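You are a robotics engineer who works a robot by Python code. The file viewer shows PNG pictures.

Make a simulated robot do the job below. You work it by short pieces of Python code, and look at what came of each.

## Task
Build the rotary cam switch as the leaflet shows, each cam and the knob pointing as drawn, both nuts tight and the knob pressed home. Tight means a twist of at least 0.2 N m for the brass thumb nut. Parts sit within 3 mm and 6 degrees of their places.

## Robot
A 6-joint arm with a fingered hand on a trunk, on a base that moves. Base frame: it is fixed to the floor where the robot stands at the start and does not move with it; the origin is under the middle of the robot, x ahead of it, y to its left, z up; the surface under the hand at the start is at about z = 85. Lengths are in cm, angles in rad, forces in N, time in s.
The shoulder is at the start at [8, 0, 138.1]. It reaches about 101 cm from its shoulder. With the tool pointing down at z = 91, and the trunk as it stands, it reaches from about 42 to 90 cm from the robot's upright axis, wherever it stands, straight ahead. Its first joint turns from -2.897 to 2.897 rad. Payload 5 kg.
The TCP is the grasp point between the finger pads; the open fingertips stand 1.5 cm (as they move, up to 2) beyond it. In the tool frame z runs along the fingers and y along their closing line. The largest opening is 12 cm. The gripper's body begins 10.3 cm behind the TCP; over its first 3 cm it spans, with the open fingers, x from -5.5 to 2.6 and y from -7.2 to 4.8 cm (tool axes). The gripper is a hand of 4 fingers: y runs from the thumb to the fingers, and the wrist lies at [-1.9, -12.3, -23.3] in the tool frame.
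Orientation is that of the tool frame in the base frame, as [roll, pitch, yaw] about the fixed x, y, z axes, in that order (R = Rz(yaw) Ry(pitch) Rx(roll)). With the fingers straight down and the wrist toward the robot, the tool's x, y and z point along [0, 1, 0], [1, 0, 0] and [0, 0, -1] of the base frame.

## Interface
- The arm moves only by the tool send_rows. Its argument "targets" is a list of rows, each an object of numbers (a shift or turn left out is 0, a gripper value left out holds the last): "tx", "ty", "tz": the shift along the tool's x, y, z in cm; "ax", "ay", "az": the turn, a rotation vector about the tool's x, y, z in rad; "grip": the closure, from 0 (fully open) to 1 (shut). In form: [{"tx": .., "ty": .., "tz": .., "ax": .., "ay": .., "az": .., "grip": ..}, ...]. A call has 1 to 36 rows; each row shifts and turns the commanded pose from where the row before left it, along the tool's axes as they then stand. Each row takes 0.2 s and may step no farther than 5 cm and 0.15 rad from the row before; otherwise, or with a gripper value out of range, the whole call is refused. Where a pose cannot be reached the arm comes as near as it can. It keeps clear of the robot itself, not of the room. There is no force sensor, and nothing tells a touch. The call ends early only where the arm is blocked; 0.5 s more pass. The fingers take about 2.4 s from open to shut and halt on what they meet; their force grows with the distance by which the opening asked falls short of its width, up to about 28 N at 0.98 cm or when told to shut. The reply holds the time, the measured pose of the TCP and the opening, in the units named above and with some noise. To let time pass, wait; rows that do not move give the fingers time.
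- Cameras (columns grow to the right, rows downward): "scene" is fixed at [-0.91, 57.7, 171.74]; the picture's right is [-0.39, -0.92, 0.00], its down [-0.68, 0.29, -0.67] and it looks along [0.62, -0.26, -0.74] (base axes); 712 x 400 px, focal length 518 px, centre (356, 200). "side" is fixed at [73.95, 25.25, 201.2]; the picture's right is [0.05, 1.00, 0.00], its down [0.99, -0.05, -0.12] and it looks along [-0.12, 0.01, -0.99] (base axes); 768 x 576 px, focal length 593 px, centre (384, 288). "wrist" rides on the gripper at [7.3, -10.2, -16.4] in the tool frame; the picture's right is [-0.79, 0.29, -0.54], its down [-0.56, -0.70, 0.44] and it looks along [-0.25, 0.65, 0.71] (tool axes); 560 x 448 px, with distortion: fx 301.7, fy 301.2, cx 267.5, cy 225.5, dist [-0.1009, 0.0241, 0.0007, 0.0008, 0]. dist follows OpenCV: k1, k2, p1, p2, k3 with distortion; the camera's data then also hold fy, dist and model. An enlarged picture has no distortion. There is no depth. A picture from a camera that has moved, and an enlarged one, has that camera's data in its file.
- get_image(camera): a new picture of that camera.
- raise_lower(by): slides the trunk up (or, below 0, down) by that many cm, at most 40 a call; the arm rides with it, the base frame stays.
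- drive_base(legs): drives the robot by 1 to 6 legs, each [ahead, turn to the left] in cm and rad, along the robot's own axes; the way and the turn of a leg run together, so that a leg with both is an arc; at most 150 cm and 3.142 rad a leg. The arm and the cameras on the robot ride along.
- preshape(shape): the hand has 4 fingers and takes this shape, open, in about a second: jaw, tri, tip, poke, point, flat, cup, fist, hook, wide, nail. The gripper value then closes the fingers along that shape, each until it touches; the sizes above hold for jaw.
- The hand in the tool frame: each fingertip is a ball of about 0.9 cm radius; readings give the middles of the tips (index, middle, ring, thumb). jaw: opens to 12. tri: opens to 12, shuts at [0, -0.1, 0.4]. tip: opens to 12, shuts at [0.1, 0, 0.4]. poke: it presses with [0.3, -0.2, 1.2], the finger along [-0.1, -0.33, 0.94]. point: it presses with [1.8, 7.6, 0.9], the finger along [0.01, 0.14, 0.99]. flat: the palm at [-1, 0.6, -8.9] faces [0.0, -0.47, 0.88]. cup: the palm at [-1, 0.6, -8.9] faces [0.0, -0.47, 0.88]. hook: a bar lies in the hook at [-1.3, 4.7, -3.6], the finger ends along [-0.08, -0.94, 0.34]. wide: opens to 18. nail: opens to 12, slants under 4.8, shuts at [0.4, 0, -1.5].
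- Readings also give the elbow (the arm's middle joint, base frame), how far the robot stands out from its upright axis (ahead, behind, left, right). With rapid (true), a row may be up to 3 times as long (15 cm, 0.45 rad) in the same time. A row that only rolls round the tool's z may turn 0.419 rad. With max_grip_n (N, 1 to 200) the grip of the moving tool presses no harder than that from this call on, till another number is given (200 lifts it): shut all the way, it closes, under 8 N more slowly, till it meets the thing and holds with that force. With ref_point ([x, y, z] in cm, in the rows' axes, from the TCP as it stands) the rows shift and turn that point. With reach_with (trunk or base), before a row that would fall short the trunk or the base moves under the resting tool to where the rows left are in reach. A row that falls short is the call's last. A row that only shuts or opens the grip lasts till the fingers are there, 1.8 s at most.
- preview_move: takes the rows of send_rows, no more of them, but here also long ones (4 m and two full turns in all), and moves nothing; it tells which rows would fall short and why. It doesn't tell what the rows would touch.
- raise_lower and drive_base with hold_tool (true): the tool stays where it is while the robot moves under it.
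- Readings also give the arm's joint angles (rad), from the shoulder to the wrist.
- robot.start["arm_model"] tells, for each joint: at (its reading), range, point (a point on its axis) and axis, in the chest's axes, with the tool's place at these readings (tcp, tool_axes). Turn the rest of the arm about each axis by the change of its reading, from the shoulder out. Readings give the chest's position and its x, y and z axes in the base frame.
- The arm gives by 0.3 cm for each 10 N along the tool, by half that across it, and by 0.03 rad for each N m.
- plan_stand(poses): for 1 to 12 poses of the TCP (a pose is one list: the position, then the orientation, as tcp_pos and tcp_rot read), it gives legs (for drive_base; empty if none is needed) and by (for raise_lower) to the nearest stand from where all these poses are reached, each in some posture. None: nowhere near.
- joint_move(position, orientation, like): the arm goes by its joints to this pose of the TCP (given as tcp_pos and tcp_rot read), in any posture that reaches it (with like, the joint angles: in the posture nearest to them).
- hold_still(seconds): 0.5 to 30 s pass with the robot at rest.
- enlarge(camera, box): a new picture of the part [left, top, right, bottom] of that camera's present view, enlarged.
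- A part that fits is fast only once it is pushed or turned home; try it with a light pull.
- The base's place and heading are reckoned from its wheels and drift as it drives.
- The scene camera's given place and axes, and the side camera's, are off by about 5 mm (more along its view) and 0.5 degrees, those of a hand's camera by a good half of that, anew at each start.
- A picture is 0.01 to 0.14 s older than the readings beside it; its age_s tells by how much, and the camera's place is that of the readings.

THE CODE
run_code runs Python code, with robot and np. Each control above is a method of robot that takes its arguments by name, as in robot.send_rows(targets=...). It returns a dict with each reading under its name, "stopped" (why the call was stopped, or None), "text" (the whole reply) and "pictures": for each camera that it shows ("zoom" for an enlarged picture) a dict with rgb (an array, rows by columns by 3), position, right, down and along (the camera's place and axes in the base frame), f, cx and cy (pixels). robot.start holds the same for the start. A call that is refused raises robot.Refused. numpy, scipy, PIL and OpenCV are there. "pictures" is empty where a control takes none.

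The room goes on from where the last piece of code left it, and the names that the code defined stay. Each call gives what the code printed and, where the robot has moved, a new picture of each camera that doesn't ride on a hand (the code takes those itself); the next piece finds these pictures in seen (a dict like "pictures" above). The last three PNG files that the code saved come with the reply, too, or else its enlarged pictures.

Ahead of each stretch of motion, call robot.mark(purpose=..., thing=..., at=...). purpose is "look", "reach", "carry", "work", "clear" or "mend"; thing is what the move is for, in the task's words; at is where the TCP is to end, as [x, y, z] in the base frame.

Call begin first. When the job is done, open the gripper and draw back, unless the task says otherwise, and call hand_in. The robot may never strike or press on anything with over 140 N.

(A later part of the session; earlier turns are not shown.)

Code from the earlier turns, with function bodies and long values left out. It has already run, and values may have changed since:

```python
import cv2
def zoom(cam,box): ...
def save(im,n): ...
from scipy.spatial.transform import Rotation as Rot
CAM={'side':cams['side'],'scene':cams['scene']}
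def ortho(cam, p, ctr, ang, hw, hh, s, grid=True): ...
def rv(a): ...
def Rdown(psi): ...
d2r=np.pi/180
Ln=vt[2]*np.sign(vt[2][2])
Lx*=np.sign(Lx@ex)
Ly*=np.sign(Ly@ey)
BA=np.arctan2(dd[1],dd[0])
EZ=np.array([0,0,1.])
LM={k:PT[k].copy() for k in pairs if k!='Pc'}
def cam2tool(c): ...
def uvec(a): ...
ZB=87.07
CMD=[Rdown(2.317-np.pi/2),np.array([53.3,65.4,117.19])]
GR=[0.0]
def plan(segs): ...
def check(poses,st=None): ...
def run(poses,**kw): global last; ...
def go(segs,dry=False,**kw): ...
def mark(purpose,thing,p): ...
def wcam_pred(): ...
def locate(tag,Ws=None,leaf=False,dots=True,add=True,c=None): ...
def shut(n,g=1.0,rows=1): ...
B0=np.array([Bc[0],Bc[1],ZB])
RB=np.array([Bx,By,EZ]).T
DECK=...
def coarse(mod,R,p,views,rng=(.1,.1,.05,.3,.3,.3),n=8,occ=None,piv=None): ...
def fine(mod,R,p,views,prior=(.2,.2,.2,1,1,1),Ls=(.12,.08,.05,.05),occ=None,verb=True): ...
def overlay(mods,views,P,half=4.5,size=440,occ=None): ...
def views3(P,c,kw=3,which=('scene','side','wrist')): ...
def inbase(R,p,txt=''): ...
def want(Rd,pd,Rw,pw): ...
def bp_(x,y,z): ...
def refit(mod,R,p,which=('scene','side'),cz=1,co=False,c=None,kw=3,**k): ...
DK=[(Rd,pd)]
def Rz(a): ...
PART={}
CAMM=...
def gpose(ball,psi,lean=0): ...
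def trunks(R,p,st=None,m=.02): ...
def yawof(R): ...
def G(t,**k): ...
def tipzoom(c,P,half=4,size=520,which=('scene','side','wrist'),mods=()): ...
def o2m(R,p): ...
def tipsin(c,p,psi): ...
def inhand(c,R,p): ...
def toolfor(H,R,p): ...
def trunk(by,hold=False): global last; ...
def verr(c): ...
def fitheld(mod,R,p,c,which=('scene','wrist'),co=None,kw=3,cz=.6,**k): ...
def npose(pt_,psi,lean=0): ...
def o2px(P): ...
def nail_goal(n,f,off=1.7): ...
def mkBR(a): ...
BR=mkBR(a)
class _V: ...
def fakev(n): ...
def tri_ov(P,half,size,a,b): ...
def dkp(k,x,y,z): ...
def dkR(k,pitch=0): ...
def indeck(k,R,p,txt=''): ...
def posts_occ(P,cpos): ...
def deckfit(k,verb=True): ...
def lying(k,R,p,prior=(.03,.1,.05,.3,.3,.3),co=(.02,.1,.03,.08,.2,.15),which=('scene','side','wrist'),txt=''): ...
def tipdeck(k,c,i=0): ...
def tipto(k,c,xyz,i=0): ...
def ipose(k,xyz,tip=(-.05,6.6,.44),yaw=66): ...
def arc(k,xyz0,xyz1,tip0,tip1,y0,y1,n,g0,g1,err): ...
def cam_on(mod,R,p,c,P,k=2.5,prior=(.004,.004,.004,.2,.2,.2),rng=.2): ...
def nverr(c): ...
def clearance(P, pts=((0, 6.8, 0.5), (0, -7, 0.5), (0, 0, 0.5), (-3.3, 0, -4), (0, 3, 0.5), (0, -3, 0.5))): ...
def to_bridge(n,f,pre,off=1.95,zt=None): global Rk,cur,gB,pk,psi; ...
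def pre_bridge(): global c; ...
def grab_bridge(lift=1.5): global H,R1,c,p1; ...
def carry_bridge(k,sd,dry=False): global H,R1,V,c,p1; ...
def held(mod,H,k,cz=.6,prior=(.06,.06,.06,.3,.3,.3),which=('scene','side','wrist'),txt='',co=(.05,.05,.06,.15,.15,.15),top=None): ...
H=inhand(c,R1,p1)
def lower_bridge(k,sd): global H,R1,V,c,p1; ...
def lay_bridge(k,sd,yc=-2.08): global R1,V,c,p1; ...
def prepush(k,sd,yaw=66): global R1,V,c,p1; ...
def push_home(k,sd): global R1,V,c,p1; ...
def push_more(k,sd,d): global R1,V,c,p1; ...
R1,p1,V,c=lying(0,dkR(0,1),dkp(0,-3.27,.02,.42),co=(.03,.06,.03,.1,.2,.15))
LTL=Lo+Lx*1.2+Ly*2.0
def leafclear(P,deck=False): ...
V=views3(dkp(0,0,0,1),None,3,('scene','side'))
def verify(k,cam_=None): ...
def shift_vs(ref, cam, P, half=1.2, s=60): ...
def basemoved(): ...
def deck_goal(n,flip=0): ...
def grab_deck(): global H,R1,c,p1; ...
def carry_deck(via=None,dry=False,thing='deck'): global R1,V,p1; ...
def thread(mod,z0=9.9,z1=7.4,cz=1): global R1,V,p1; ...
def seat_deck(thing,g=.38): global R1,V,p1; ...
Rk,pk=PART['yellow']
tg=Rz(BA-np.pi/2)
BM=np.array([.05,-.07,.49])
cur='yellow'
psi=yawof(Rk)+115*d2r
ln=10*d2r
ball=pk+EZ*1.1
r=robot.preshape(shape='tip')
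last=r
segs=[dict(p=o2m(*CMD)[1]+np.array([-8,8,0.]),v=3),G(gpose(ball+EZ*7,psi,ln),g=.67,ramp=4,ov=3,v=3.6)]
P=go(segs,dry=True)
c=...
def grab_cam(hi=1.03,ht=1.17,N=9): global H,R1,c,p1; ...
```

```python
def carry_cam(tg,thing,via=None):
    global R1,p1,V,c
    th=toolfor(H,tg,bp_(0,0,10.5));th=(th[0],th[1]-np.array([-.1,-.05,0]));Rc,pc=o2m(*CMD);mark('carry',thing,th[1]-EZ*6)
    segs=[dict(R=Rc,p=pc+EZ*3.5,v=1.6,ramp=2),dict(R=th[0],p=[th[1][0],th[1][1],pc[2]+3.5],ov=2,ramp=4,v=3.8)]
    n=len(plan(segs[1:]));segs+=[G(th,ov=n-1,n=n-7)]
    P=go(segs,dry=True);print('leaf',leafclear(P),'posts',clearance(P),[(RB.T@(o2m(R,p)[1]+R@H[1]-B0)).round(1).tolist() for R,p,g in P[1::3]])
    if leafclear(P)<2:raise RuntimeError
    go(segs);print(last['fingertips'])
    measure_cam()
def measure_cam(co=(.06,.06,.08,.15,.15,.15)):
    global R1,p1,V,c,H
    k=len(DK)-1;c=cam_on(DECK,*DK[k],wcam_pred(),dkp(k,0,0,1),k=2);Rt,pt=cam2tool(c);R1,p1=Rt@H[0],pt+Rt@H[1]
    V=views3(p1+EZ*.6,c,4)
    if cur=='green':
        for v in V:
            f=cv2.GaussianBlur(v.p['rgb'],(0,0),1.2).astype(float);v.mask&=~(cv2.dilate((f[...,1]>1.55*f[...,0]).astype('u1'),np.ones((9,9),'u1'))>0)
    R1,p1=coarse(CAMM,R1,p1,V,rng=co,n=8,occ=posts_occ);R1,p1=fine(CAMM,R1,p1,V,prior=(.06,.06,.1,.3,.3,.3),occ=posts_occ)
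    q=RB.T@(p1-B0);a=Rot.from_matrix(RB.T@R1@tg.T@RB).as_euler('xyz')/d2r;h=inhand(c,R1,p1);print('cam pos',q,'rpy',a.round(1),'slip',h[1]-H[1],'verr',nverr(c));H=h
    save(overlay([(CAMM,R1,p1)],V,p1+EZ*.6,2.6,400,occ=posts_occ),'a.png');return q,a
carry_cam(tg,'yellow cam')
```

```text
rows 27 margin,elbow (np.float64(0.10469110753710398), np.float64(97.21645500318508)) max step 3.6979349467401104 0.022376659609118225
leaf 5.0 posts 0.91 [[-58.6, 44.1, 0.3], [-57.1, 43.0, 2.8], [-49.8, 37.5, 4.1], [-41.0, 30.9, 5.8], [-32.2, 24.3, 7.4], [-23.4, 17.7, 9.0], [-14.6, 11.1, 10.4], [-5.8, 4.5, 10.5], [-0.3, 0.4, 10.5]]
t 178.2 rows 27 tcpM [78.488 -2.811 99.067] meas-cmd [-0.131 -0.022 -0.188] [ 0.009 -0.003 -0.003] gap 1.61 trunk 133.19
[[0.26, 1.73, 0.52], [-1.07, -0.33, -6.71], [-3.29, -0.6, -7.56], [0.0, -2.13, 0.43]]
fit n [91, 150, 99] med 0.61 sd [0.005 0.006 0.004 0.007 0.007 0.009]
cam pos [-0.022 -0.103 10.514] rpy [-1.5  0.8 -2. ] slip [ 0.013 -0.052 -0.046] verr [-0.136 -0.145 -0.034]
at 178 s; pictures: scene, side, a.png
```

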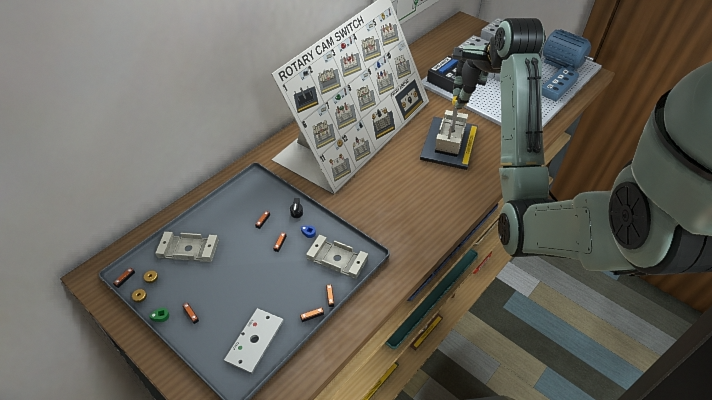

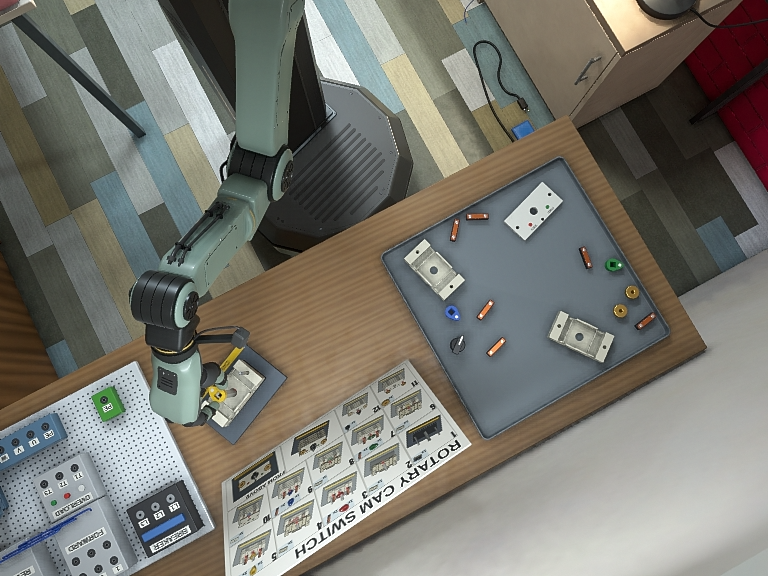

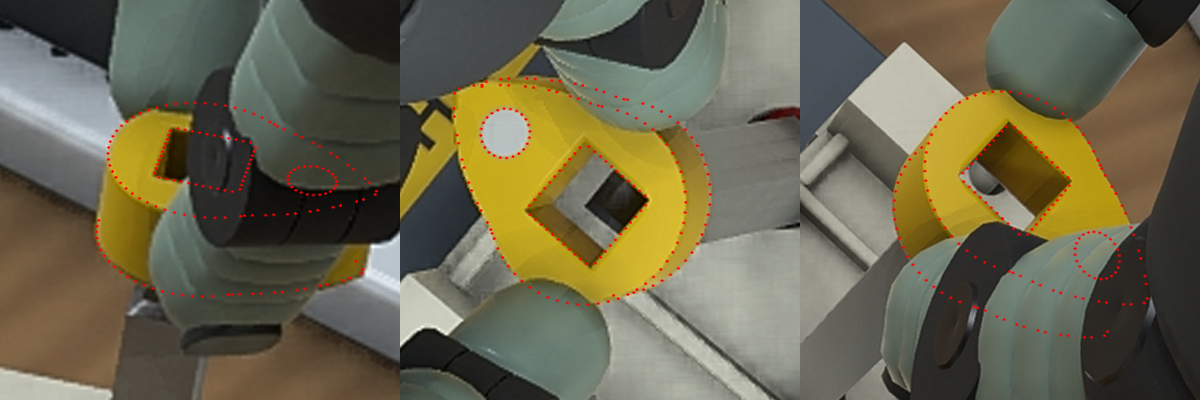

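```python
def thread_cam(zend):
    go([dict(**want(R1,p1,tg,bp_(0,0,10.0)),n=3)]);q,a=measure_cam((.03,.03,.03,.1,.1,.1))
    if np.hypot(*q[:2])<.13 and np.abs(a).max()<2.5:
        go([dict(**want(R1,p1,tg,bp_(0,0,9.75)),n=1),dict(**want(R1,p1,tg,bp_(0,0,8.3)),n=4,ramp=1)]);q,a=measure_cam((.05,.05,.03,.1,.1,.3))
        if q[2]<8.6 and np.abs(a).max()<4:
            go([dict(**want(R1,p1,tg,bp_(0,0,zend)),v=1,ramp=1.5)]);q,a=measure_cam((.03,.03,.03,.1,.1,.2));print(last['fingertips'])
            save(overlay([(CAMM,R1,p1)],V,p1+EZ*2,5.5,450,occ=posts_occ),'a.png')
thread_cam(4.5)
```

```text
t 179.0 rows 3 tcpM [78.598 -2.809 98.637] meas-cmd [-0.064 -0.077 -0.113] [ 0.002  0.005 -0.005] gap 1.6 trunk 133.19
fit n [94, 145, 98] med 0.32 sd [0.004 0.005 0.004 0.006 0.006 0.007]
cam pos [-0.049  0.003 10.118] rpy [-0.2  0.1 -0.3] slip [0.023 0.004 0.01 ] verr [-0.173 -0.134  0.084]
t 180.4 rows 5 tcpM [78.589 -2.795 96.923] meas-cmd [-0.102 -0.026 -0.009] [ 0.004  0.002 -0.001] gap 1.6 trunk 133.19
fit n [64, 123, 67] med 0.33 sd [0.004 0.005 0.005 0.006 0.006 0.008]
cam pos [-0.054  0.024  8.282] rpy [0.2 0.3 0.2] slip [-0.012 -0.005  0.019] verr [-0.197 -0.075  0.086]
t 182.1 rows 6 tcpM [78.531 -2.858 93.066] meas-cmd [-0.18  -0.042 -0.087] [ 0.007 -0.006 -0.007] gap 1.59 trunk 133.19
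fit n [56, 84, 47] med 0.4 sd [0.005 0.006 0.006 0.007 0.007 0.012]
cam pos [0.018 0.001 4.528] rpy [ 0.3  0.6 -0.3] slip [ 0.024 -0.043 -0.006] verr [-0.154 -0.129  0.105]
[[0.19, 1.56, 0.48], [-1.11, -0.33, -6.56], [-3.3, -0.67, -7.48], [0.0, -2.13, 0.43]]
at 182 s; pictures: scene, side, a.png
```

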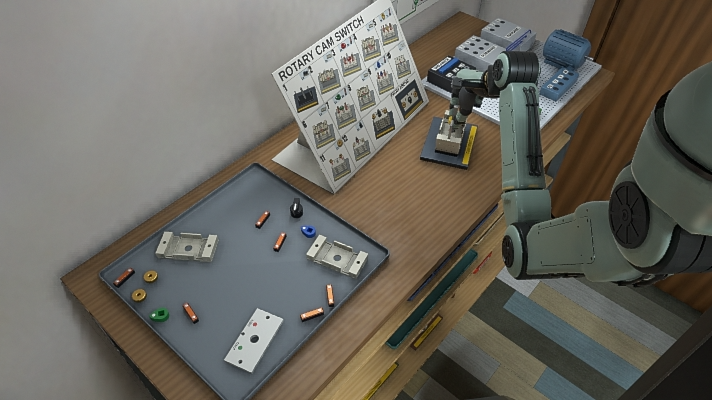

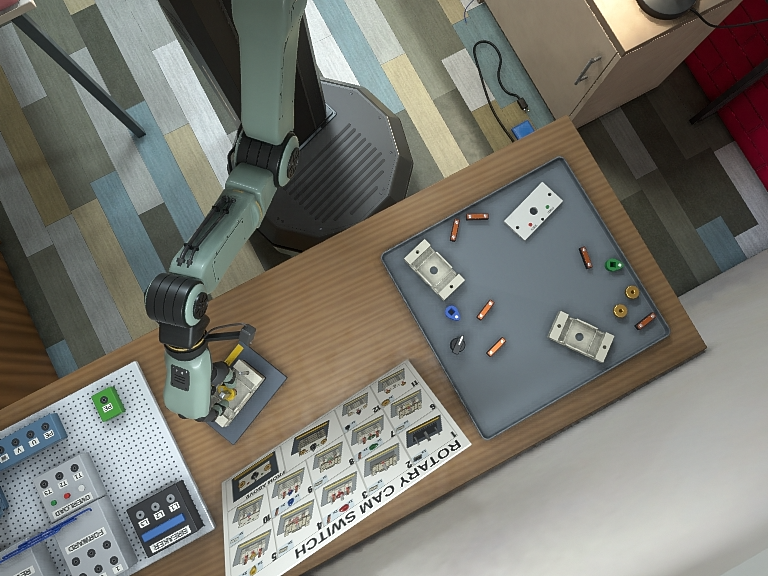

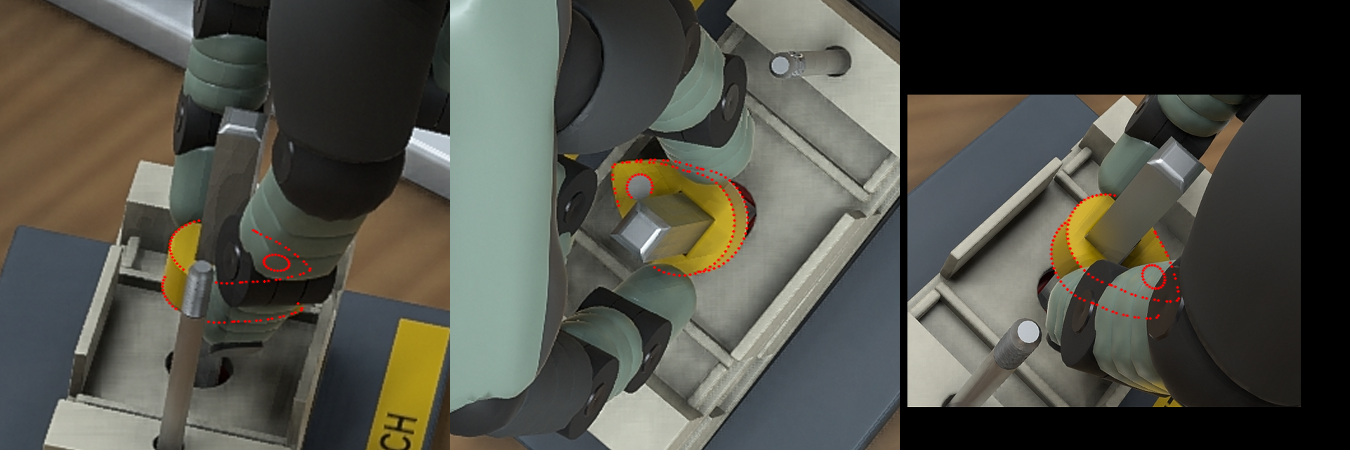

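```python
def release_cam(thing,k):
    global R1,p1,V,last
    Rc,pc=o2m(*CMD);mark('clear',thing,[*pc[:2],99]);run([(CMD[0],CMD[1],.76)])
    go([dict(R=Rc,p=[pc[0],pc[1],99.2],v=2.5)])
    V=views3(bp_(0,0,1.8*k+1),None,3,('scene','side'))
    if cur=='green':
        for v in V:v.mask[:]=False
    R1,p1=coarse(CAMM,tg,bp_(0,0,1.8*k+.4),V,rng=(.02,.02,.03,.05,.05,.2),n=4,occ=posts_occ);R1,p1=fine(CAMM,R1,p1,V,occ=posts_occ,prior=(.03,.03,.1,.3,.3,.3));inbase(R1,p1,thing)
    save(overlay([(CAMM,R1,p1)],V,p1+EZ*.6,4,400,occ=posts_occ),'a.png')
release_cam('yellow cam',1)
r=robot.preshape(shape='nail');last=r;GR[0]=0
# room for the fingers at the remaining bridges
def footprints(lst):
    z=zoom('side',[378,150,675,445]);im=ortho(CAM['side'],z,[60,55,85.8],-np.pi/2,28,22,20,grid=False)
    px=lambda P:(int((28-(P[1]-55))*20),int((22-(P[0]-60))*20))
    for n,f,off,dy in lst:
        g,ps,R,p=nail_goal(n,f,off);ps+=dy*d2r;y=uvec(ps);x=uvec(ps+np.pi/2)
        for a,b,r_,col in[(.15,-2.1,1.0,(255,0,0)),(.05,-3.4,1.05,(255,0,0)),(-.1,-4.8,1.12,(255,128,0)),(.1,2.1,.87,(0,255,255)),(.1,3.9,1.05,(0,160,255))]:cv2.circle(im,px(g+x*a+y*b),int(r_*20),col,1,cv2.LINE_AA)
        cv2.putText(im,n,px(g-y*4.8),0,.45,(255,255,0),1)
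    save(im,'b.png')
footprints([('B5',1,1.9,0),('B4',1,1.9,0),('B7',0,1.9,0),('B7',1,1.9,0),('B8',1,1.9,0),('B2',1,1.9,0),('B1',1,1.9,0),('B1',0,1.9,0)])
```

```text
t 183.8 rows 1 tcpM [78.482 -2.909 93.106] meas-cmd [-0.23  -0.092 -0.047] [ 0.006 -0.007 -0.008] gap 3.0 trunk 133.19
t 185.2 rows 5 tcpM [78.769 -2.847 99.067] meas-cmd [ 0.058 -0.035 -0.132] [ 0.004 -0.004 -0.007] gap 3.0 trunk 133.19
fit n [109, 95] med 0.29 sd [0.005 0.005 0.008 0.006 0.006 0.009]
yellow cam in base frame: pos [-0.019  0.013  2.204] rpy deg [  0.7   -0.5  -88.63]
at 187 s; pictures: scene, side, a.png, b.png
```

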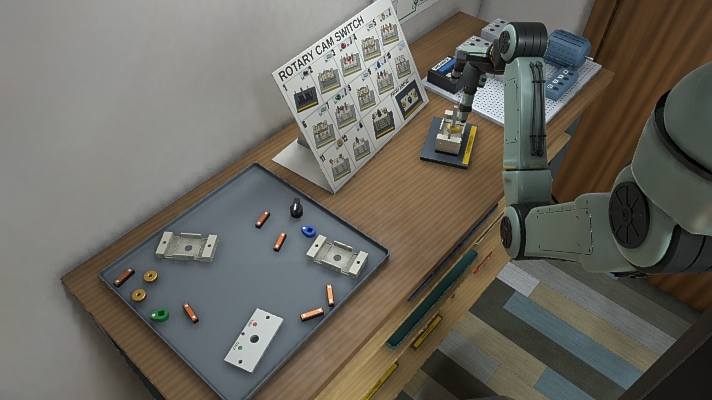

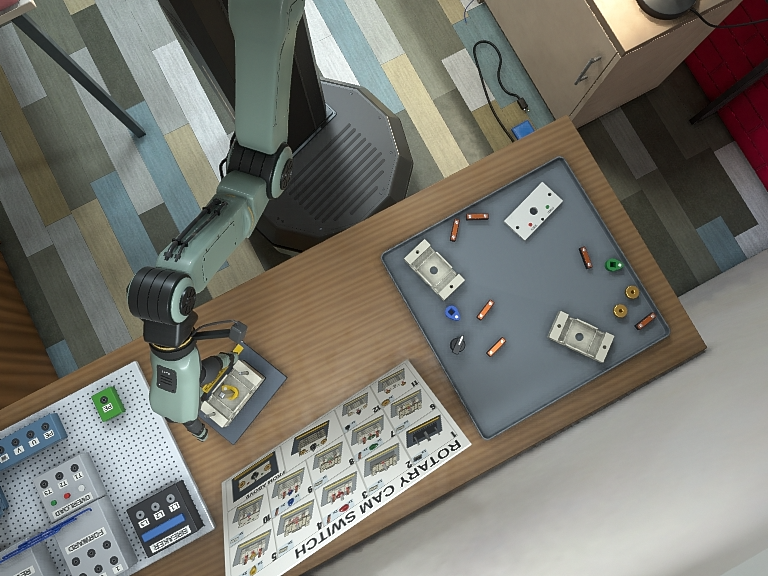

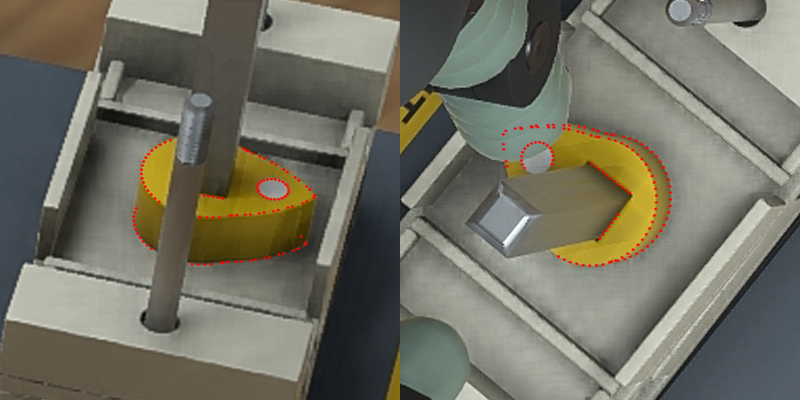

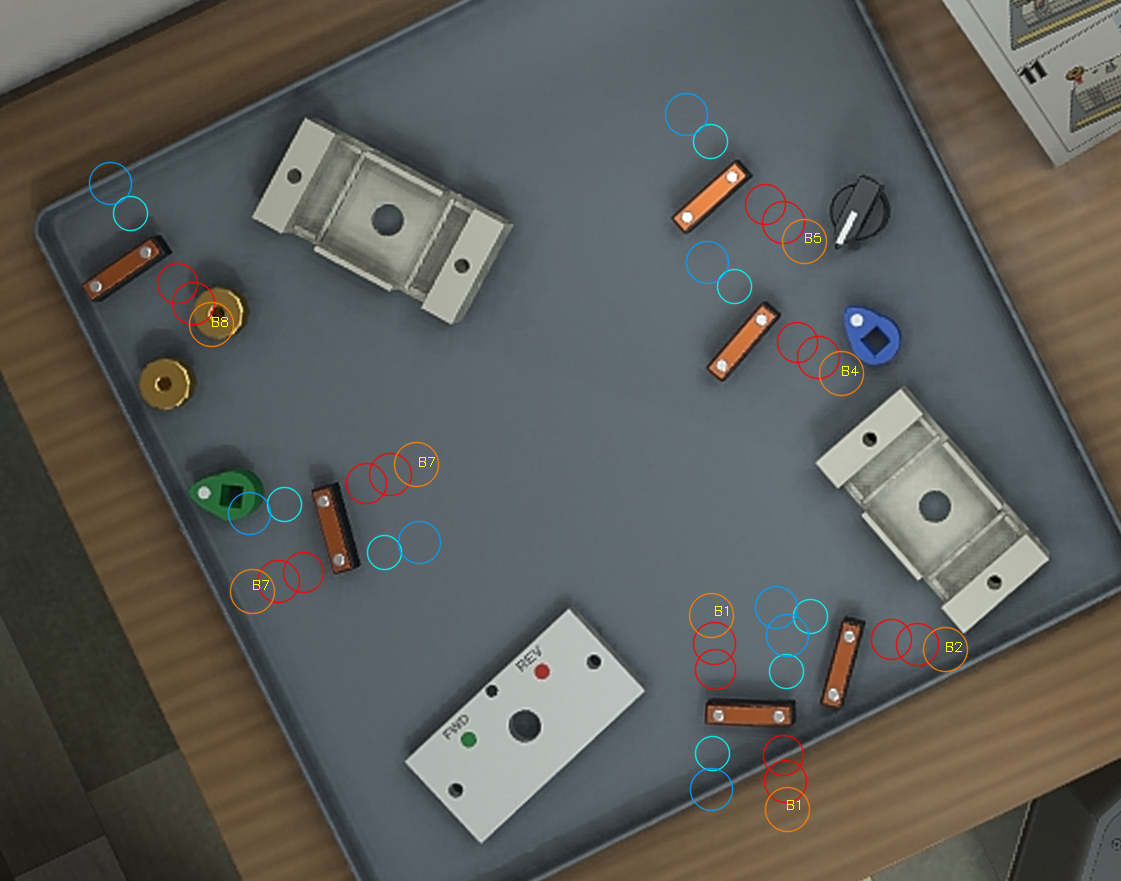

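```python
pre=[dict(R=Rdown(10*d2r),p=[64,28,96],ramp=4,g=.81,nov=4,v=3.8)]
segs=to_bridge('B5',1,pre,off=1.85,zt=8);P=plan(segs);print(leafclear(P))
mark('reach','contact bridge',gB)
assert leafclear(P)>2
go(segs,max_grip_n=20);pre_bridge()
assert np.abs(nverr(c)).max()<.45
grab_bridge()
```

```text
rows 21 margin,elbow (np.float64(0.1628191231576399), np.float64(94.933230151872)) max step 3.422836977556002 0.091787928180005
post clearance 2.26
5.7
t 192.4 rows 21 tcpM [73.695 45.745 86.657] meas-cmd [ 0.085 -0.088  0.017] [ 0.003 -0.    -0.004] gap 2.32 trunk 133.19
B5pre 6 err px 0.14 tool(vision)-cmd [ 0.075 -0.026  0.141] [ 0.001  0.001 -0.002]
tips rel [-1.876  2.148  3.152 -1.887 -2.202  3.4  ]
err [ 0.075 -0.026  0.141]
t 193.8 rows 5 tcpM [73.573 45.959 84.453] meas-cmd [ 0.04   0.099 -0.016] [ 0.003 -0.    -0.004] gap 2.32 trunk 133.19
t 195.1 rows 1 tcpM [73.583 45.969 84.453] meas-cmd [ 0.05   0.109 -0.016] [ 0.003 -0.    -0.004] gap 0.72 trunk 133.19
[[0.64, 1.18, -1.49], [-1.07, -0.38, -5.87], [-3.25, -0.82, -6.89], [0.27, -1.61, -1.75]]
t 196.2 rows 3 tcpM [73.561 46.035 86.217] meas-cmd [0.029 0.176 0.247] [ 0.003 -0.    -0.004] gap 0.65 trunk 133.19
[[0.64, 1.18, -1.49], [-1.09, -0.26, -6.76], [-3.31, -0.61, -7.59], [0.26, -1.46, -1.77]]
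B5lift 4 err px 0.03 tool(vision)-cmd [0.075 0.133 0.186] [ 0.002  0.001 -0.002]
fit n [137] med 0.17 sd [0.007 0.006 0.006 0.025 0.008 0.033]
[-0.257 -0.13   1.712] [-0.444  2.046  1.235] H [ 2.104 -0.388 -0.641] [-0.415 -2.186 -1.353]
at 196 s; pictures: scene, side, a.png
```

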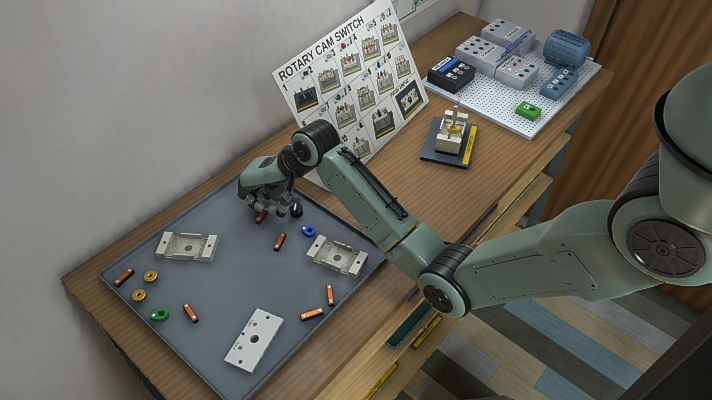

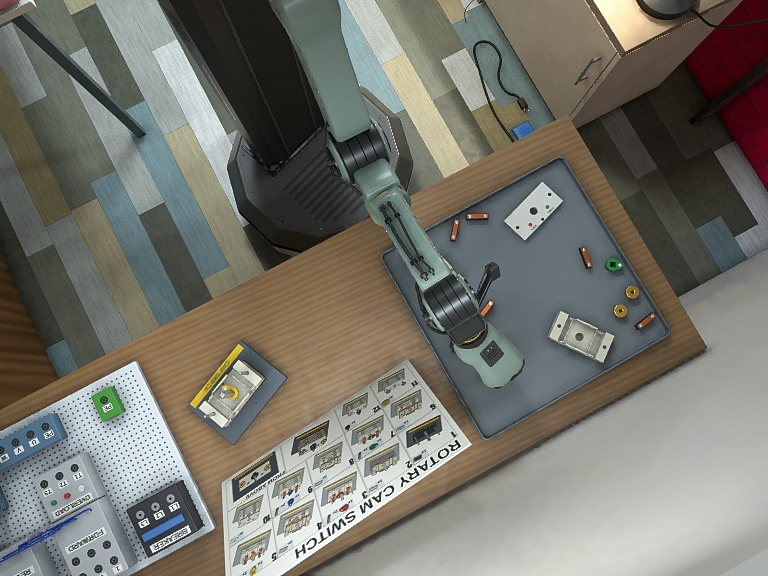

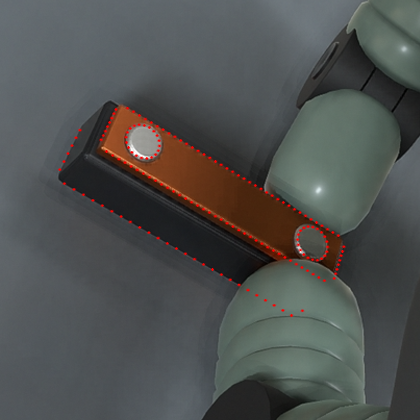

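```python
import inspect
save(np.zeros((8,8,3),'u1'),'a.png')
```

```text
at 196 s; pictures: a.png
```

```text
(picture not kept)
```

```python
save(np.zeros((8,8,3),'u1'),'a.png')
```

```text
at 196 s; pictures: a.png
```

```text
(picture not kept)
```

```python
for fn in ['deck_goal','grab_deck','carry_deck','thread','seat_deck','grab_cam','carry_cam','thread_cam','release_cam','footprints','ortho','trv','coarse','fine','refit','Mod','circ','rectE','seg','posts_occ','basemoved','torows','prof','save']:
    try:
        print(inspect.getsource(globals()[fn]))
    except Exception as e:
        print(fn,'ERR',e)
print({k:(v[1].round(2).tolist(),round(yawof(v[0])/d2r,1)) for k,v in PART.items()})
print(LM.keys())
save(np.zeros((8,8,3),'u1'),'a.png')
```

```text
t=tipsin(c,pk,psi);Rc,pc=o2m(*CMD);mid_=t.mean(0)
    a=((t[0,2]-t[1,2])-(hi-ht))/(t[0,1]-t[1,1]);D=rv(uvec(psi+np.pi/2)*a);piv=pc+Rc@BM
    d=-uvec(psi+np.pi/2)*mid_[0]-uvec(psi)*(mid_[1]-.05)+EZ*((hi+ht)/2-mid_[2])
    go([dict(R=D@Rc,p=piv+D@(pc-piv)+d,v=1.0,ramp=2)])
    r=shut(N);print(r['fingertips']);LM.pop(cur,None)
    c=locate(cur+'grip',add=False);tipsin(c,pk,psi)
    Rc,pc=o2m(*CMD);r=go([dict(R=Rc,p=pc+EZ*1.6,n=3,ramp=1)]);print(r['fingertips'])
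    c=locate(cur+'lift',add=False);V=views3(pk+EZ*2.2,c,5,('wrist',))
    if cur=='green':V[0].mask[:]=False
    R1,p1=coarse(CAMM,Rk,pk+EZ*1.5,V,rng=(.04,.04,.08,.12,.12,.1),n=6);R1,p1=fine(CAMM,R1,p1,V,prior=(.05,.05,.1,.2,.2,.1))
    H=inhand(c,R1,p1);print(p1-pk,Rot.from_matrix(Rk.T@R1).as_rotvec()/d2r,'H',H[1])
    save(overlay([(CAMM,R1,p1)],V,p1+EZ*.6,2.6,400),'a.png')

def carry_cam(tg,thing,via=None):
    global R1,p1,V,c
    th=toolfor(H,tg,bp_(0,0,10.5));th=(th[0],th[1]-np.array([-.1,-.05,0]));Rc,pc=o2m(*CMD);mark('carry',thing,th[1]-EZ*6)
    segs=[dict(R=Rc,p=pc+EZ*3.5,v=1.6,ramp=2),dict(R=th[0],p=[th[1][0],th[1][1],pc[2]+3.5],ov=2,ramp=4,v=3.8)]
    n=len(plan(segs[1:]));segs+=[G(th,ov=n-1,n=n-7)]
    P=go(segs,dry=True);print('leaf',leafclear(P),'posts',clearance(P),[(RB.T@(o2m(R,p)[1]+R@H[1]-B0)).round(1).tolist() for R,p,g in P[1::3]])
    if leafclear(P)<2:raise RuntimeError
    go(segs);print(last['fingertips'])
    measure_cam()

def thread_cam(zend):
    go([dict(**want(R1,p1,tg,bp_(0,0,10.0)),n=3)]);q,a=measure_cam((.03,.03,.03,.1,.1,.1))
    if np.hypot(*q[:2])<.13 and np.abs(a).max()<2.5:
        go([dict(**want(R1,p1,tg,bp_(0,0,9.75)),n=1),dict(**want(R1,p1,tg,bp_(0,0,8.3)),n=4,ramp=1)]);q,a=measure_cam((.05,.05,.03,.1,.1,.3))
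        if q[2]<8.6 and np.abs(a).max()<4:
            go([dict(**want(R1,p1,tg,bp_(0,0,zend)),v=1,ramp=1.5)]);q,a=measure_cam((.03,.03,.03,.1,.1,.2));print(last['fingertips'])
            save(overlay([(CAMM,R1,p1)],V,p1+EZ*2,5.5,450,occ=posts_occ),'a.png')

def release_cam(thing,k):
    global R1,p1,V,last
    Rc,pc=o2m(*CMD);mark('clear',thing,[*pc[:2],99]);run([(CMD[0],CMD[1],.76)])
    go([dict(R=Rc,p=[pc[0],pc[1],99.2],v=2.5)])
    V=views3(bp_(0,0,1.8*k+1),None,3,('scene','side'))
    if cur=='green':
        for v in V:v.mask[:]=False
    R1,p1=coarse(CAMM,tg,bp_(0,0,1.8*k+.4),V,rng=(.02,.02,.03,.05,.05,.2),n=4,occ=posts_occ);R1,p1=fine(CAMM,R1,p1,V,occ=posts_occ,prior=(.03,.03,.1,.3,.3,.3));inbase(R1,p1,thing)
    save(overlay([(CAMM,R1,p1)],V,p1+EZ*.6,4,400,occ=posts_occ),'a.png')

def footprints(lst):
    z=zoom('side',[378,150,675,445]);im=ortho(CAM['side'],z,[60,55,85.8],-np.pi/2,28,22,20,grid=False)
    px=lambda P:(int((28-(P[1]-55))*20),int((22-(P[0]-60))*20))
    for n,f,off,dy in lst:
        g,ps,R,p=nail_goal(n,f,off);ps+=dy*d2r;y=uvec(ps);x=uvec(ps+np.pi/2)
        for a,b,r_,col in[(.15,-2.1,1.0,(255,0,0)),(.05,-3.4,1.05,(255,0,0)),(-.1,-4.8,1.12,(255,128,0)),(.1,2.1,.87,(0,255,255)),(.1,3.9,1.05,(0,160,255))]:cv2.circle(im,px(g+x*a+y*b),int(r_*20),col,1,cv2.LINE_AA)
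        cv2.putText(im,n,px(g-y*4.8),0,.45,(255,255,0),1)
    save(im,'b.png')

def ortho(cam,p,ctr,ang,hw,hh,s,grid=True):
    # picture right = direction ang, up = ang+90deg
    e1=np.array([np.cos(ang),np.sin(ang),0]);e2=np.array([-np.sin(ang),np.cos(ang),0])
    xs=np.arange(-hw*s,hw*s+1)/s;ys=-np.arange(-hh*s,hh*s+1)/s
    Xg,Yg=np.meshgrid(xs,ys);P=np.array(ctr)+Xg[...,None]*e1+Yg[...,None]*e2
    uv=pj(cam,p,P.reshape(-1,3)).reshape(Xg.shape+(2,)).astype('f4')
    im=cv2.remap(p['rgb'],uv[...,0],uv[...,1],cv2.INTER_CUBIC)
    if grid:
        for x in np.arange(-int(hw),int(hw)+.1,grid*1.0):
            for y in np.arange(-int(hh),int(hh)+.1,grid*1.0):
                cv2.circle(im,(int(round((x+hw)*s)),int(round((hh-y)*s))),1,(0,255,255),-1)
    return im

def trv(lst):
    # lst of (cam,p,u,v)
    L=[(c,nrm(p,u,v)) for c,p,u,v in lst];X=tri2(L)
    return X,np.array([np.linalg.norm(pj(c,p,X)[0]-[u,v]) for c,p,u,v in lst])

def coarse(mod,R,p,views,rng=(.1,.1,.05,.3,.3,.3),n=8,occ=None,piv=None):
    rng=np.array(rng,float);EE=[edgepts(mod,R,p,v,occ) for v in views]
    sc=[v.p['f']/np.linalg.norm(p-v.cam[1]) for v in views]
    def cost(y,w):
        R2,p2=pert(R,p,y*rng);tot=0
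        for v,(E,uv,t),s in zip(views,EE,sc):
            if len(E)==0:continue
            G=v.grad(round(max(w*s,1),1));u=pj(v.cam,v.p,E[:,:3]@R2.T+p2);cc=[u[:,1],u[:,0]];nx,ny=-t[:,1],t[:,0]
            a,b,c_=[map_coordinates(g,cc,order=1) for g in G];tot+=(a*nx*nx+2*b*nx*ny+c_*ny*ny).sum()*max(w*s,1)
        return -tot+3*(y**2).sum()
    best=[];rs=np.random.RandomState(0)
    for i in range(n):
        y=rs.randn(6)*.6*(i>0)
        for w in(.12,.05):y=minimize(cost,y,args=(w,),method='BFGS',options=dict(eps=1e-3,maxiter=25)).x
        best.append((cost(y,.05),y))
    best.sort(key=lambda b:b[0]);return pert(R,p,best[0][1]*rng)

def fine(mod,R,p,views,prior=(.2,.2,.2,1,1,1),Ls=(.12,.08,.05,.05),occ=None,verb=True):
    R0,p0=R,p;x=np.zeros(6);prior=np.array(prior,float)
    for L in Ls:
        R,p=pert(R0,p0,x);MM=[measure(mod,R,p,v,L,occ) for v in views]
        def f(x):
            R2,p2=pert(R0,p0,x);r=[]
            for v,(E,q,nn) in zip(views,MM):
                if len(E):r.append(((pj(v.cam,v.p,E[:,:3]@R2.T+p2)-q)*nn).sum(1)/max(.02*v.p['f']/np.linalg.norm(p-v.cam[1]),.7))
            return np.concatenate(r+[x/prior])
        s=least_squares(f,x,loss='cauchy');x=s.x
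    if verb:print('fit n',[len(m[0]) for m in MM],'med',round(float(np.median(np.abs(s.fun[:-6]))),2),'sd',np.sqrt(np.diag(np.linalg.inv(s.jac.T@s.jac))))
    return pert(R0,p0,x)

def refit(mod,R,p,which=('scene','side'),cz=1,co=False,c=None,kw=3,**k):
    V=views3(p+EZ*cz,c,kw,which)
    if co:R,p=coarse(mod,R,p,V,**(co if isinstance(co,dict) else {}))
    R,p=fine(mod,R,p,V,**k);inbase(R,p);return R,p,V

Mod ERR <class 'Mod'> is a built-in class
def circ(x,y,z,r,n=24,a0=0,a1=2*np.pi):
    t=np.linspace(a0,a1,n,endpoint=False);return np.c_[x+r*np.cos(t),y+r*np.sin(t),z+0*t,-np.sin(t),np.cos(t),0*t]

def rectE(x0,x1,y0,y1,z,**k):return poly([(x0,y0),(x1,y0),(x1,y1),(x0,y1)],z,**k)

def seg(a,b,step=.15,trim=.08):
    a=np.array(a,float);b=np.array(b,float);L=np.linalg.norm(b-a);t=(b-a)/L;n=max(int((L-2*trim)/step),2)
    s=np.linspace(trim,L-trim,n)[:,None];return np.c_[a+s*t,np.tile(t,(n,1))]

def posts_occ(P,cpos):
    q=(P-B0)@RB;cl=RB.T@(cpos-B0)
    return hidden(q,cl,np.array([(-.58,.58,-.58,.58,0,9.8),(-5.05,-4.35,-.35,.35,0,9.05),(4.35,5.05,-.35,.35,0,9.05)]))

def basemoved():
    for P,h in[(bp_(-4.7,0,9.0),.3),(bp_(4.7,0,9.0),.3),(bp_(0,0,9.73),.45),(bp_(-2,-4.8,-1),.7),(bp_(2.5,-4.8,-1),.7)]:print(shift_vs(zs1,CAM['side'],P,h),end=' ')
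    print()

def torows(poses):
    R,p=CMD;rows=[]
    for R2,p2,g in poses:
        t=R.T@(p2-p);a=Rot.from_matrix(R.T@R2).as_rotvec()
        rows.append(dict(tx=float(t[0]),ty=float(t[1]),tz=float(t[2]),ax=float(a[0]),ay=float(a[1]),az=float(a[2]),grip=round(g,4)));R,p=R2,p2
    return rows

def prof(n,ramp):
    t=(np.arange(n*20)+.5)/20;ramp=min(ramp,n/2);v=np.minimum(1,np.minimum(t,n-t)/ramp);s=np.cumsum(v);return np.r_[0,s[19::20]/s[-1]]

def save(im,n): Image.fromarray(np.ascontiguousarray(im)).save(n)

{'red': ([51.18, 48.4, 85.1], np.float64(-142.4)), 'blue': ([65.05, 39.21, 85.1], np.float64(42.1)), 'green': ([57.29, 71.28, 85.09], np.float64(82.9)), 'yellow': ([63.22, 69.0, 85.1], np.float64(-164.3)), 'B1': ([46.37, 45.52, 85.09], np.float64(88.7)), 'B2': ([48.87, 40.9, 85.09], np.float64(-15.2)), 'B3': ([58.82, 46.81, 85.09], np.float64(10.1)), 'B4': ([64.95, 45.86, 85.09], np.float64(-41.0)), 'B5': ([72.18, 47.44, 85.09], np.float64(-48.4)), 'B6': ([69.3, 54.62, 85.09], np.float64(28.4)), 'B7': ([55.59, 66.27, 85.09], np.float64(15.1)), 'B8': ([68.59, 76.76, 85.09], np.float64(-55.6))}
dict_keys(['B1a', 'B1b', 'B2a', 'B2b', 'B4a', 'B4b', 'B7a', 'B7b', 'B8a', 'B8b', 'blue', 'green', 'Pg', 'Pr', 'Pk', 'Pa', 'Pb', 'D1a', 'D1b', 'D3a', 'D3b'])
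at 196 s; pictures: a.png
```

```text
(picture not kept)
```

```python
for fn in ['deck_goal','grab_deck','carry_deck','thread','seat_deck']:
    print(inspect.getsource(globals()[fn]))
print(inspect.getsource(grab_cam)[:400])
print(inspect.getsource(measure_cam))
print(H, DK, LTL, Lx, Ly, Ln)
print(o2m(*CMD))
save(np.zeros((8,8,3),'u1'),'a.png')
```

```text
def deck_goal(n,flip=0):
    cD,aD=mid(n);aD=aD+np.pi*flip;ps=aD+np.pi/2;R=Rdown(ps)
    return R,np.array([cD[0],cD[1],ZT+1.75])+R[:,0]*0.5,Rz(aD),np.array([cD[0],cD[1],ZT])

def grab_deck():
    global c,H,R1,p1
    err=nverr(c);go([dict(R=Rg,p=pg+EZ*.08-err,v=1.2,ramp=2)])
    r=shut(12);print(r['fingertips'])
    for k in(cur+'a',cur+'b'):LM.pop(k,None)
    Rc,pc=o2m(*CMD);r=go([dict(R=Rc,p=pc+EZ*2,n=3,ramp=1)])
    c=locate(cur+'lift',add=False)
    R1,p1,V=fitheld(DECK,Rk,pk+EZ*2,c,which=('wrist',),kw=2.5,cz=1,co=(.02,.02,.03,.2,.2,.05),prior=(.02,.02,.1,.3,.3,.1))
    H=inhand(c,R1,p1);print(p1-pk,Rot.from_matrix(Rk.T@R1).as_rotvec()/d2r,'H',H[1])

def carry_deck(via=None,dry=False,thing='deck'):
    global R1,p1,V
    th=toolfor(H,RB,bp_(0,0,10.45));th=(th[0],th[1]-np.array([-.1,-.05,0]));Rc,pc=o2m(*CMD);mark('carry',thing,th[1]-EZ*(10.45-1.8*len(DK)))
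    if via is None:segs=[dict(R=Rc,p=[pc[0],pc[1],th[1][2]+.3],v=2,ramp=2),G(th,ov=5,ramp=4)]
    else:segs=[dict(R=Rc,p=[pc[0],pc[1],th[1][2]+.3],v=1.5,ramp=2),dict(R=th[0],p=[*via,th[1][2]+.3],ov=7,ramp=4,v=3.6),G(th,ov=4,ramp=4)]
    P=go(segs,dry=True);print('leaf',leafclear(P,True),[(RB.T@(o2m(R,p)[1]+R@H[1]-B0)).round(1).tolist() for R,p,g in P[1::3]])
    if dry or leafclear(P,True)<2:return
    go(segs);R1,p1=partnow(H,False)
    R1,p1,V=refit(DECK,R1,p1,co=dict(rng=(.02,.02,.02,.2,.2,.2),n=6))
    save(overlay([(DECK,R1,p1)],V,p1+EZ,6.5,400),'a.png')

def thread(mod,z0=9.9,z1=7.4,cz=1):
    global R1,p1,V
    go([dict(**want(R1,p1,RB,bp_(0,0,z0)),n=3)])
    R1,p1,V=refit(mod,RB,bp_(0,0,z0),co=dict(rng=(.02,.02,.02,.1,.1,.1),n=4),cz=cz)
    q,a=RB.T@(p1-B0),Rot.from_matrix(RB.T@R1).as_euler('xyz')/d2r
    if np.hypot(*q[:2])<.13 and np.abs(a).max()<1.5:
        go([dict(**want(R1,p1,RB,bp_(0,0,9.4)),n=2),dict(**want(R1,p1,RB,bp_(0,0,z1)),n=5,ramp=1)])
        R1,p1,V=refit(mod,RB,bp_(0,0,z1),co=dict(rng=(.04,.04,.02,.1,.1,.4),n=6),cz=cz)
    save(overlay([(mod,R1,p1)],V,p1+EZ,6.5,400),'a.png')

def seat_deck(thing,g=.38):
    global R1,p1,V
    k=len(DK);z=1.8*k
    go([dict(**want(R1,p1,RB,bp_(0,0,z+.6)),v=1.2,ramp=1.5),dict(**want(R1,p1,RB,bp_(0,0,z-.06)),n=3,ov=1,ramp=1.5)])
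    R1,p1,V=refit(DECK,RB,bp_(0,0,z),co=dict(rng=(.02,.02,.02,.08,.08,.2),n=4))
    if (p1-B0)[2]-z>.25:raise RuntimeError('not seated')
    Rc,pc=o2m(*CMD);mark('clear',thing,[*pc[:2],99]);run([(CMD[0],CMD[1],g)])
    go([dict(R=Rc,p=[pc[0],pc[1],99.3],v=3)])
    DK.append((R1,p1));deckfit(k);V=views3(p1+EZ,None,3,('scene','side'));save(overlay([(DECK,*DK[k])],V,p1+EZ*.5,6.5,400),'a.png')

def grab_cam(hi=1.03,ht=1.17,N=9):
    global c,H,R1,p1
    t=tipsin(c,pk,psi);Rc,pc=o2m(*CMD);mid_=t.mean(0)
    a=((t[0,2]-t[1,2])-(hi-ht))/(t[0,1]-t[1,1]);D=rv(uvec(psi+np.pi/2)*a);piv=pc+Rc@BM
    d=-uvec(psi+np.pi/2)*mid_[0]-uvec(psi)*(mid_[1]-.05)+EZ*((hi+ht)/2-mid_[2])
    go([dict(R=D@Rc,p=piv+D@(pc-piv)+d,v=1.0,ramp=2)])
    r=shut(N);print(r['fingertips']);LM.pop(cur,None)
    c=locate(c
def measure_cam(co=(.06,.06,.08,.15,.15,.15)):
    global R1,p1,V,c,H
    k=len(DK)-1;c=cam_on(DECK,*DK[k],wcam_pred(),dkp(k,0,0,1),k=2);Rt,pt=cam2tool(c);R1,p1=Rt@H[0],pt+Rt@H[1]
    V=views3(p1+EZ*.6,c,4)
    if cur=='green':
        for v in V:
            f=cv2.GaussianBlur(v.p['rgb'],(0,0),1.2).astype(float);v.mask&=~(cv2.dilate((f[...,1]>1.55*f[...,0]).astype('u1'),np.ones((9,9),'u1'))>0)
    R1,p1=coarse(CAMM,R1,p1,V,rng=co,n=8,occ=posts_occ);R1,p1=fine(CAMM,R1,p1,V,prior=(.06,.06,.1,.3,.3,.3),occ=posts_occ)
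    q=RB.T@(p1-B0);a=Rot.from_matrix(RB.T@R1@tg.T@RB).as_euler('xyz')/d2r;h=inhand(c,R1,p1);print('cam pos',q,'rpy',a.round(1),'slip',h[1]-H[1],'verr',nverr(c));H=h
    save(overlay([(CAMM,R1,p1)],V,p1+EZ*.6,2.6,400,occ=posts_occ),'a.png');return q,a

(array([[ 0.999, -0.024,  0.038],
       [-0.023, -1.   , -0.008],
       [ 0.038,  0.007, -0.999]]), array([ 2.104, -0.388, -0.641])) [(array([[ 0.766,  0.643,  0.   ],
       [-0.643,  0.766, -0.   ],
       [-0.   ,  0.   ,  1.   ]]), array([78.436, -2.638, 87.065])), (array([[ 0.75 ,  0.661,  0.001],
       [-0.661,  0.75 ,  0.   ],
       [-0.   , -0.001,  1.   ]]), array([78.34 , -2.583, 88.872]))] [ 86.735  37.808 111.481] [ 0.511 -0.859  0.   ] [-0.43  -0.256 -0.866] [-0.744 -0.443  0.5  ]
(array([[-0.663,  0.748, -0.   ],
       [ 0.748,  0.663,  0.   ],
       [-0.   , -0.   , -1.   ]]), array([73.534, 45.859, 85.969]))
at 196 s; pictures: a.png
```

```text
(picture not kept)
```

```python
a=robot.get_image(camera='side')['pictures']['side']['rgb'];save(a,'a.png')
b=robot.get_image(camera='scene')['pictures']['scene']['rgb'];save(b,'b.png')
footprints([('B4',1,1.85,0),('B2',1,1.9,0),('B7',1,1.9,0)]);
```

```text
at 196 s; pictures: a.png, b.png
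```

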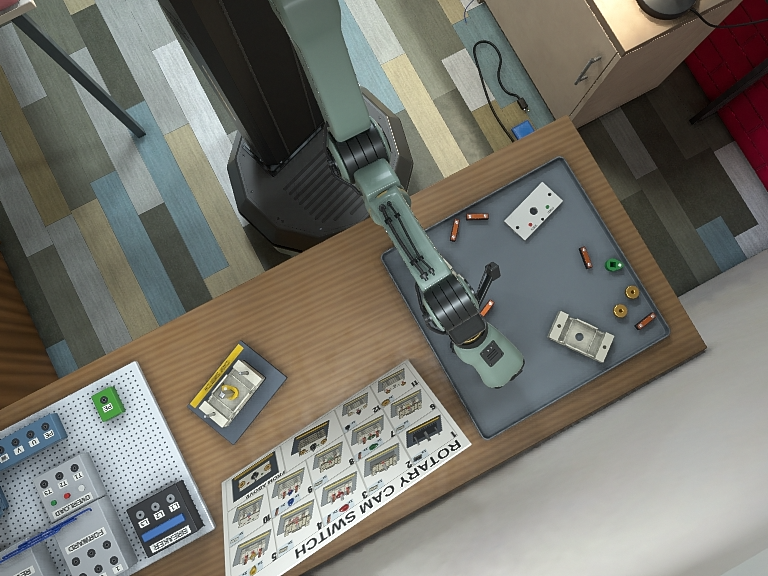

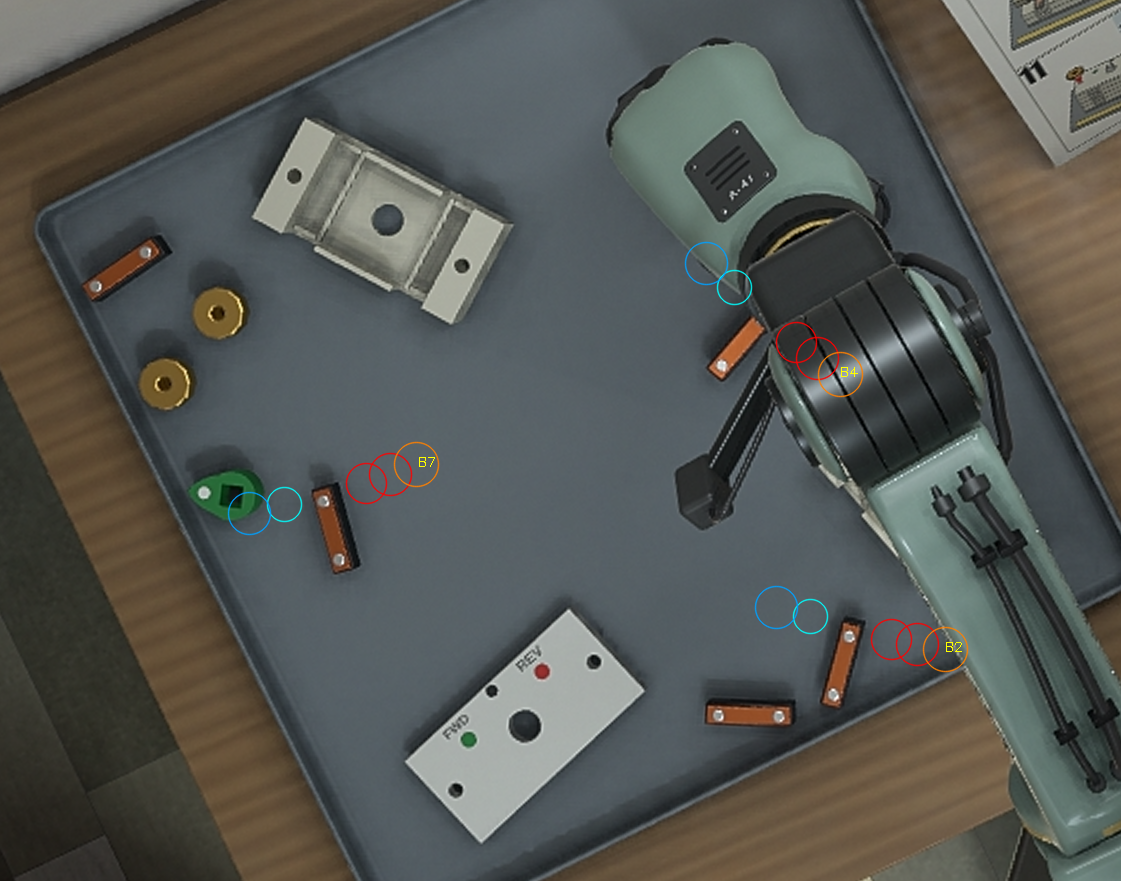

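```python
def carry_bridge(k,sd,dry=False,via=None,up=4.2):
    global R1,p1,V,c,H
    th=toolfor(H,dkR(k,7),dkp(k,sd*3.2,-2.4,2.45))
    Rc,pc=o2m(*CMD);top=th[1].copy();top[2]=max(ZB+10.7,th[1][2]+2.5)
    segs=[dict(R=Rc,p=pc+EZ*up,v=1.4,ramp=2)]
    if via is None:hs=[dict(R=th[0],p=[top[0],top[1],pc[2]+up],ov=3,ramp=4)]
    else:
        Rv=rv(Rot.from_matrix(th[0]@Rc.T).as_rotvec()*.35)@Rc
        hs=[dict(R=Rv,p=[*via,pc[2]+up],ov=3,ramp=4,v=3.2),dict(R=th[0],p=[top[0],top[1],pc[2]+up],ov=5,ramp=4)]
    n=len(plan([dict(s,ov=0) if i==0 else s for i,s in enumerate(hs)]));segs+=hs+[dict(R=th[0],p=top,ov=n-2,n=max(n-10,5)),G(th,ov=2,v=2,ramp=3)]
    P=go(segs,dry=True);print('posts',clearance(P),'leaf',leafclear(P),[(RB.T@(o2m(R,p)[1]+R@H[1]-B0)).round(1).tolist() for R,p,g in P[-14::2]])
    if dry:return P
    if leafclear(P)<2:raise RuntimeError
    mark('carry','contact bridge',th[1]-EZ*1.7)
    go(segs);print(last['fingertips'])
    R1,p1,V,c=held(BR,H,k,prior=(.04,.06,.04,.3,.3,.3));H=inhand(c,R1,p1)
    save(overlay([(BR,R1,p1),(DECK,*DK[k])],V,p1+EZ*.6,3.2,450,occ=posts_occ),'a.png')
H=(H[0],np.array([2.104,-.388,-.5]))
for via in (None,(70,33),(68,32)):
    P=carry_bridge(1,1,True,via)
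print([o2m(R,p)[1].round(1).tolist() for R,p,g in P])
save(np.zeros((8,8,3),'u1'),'a.png')
```

```text
rows 25 margin,elbow (np.float64(0.20969413670136872), np.float64(98.00491193060293)) max step 4.114317809287698 0.10528931192935088
posts -0.4 leaf 0.0 [[-14.7, 13.3, 11.1], [-8.8, 8.1, 11.1], [-2.8, 2.9, 11.0], [1.7, -1.1, 11.0], [3.2, -2.4, 9.9], [3.2, -2.4, 6.8], [3.2, -2.4, 4.5]]
rows 26 margin,elbow (np.float64(0.1609071334572314), np.float64(96.78971102784696)) max step 4.416920141612429 0.12294920106659163
posts -0.48 leaf 2.1 [[-15.9, 11.3, 11.1], [-9.6, 6.8, 11.1], [-3.2, 2.2, 11.0], [1.6, -1.3, 11.0], [3.2, -2.4, 9.9], [3.2, -2.4, 6.8], [3.2, -2.4, 4.5]]
rows 26 margin,elbow (np.float64(0.14289801812812275), np.float64(96.18018802163729)) max step 4.41332986544625 0.12294920106659163
posts -0.4 leaf 3.3 [[-16.4, 10.2, 11.1], [-9.9, 6.0, 11.1], [-3.4, 1.8, 11.0], [1.5, -1.4, 11.0], [3.2, -2.4, 9.9], [3.2, -2.4, 6.8], [3.2, -2.4, 4.5]]
[[73.5, 45.9, 86.3], [73.5, 45.9, 87.4], [73.4, 45.5, 88.8], [73.0, 44.5, 89.8], [72.3, 42.7, 90.4], [71.3, 40.3, 91.1], [70.3, 37.1, 92.2], [69.7, 33.3, 93.4], [69.6, 29.3, 94.6], [70.0, 25.0, 95.7], [70.7, 21.0, 96.8], [71.6, 17.3, 97.5], [72.5, 13.7, 97.8], [73.4, 10.0, 97.8], [74.4, 6.3, 97.8], [75.3, 2.7, 97.8], [76.2, -1.0, 97.8], [77.0, -4.2, 97.8], [77.5, -6.5, 97.8], [77.9, -7.9, 97.5], [78.0, -8.3, 96.6], [78.0, -8.3, 95.2], [78.0, -8.3, 93.5], [78.0, -8.3, 92.1], [78.0, -8.3, 91.3], [78.0, -8.3, 91.0]]
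at 196 s; pictures: a.png
```

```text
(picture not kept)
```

```python
carry_bridge(1,1,False,(68,32))
```

```text
rows 26 margin,elbow (np.float64(0.14289801812812275), np.float64(96.18018802163729)) max step 4.41332986544625 0.12294920106659163
posts -0.4 leaf 3.3 [[-16.4, 10.2, 11.1], [-9.9, 6.0, 11.1], [-3.4, 1.8, 11.0], [1.5, -1.4, 11.0], [3.2, -2.4, 9.9], [3.2, -2.4, 6.8], [3.2, -2.4, 4.5]]
t 201.8 rows 26 tcpM [77.872 -8.514 90.809] meas-cmd [-0.113 -0.181 -0.19 ] [ 0.001 -0.001  0.004] gap 0.64 trunk 133.19
[[0.64, 1.18, -1.49], [-1.09, -0.26, -6.76], [-3.31, -0.61, -7.59], [0.26, -1.46, -1.77]]
 in deck: pos [ 3.207 -2.638  2.472] roll,pitch,yaw [0.9 5.2 1.3]
  verr [-0.255 -0.051  0.103] slip [-0.027  0.166  0.068] [ 0.472 -2.161  1.189]
at 202 s; pictures: scene, side, a.png
```

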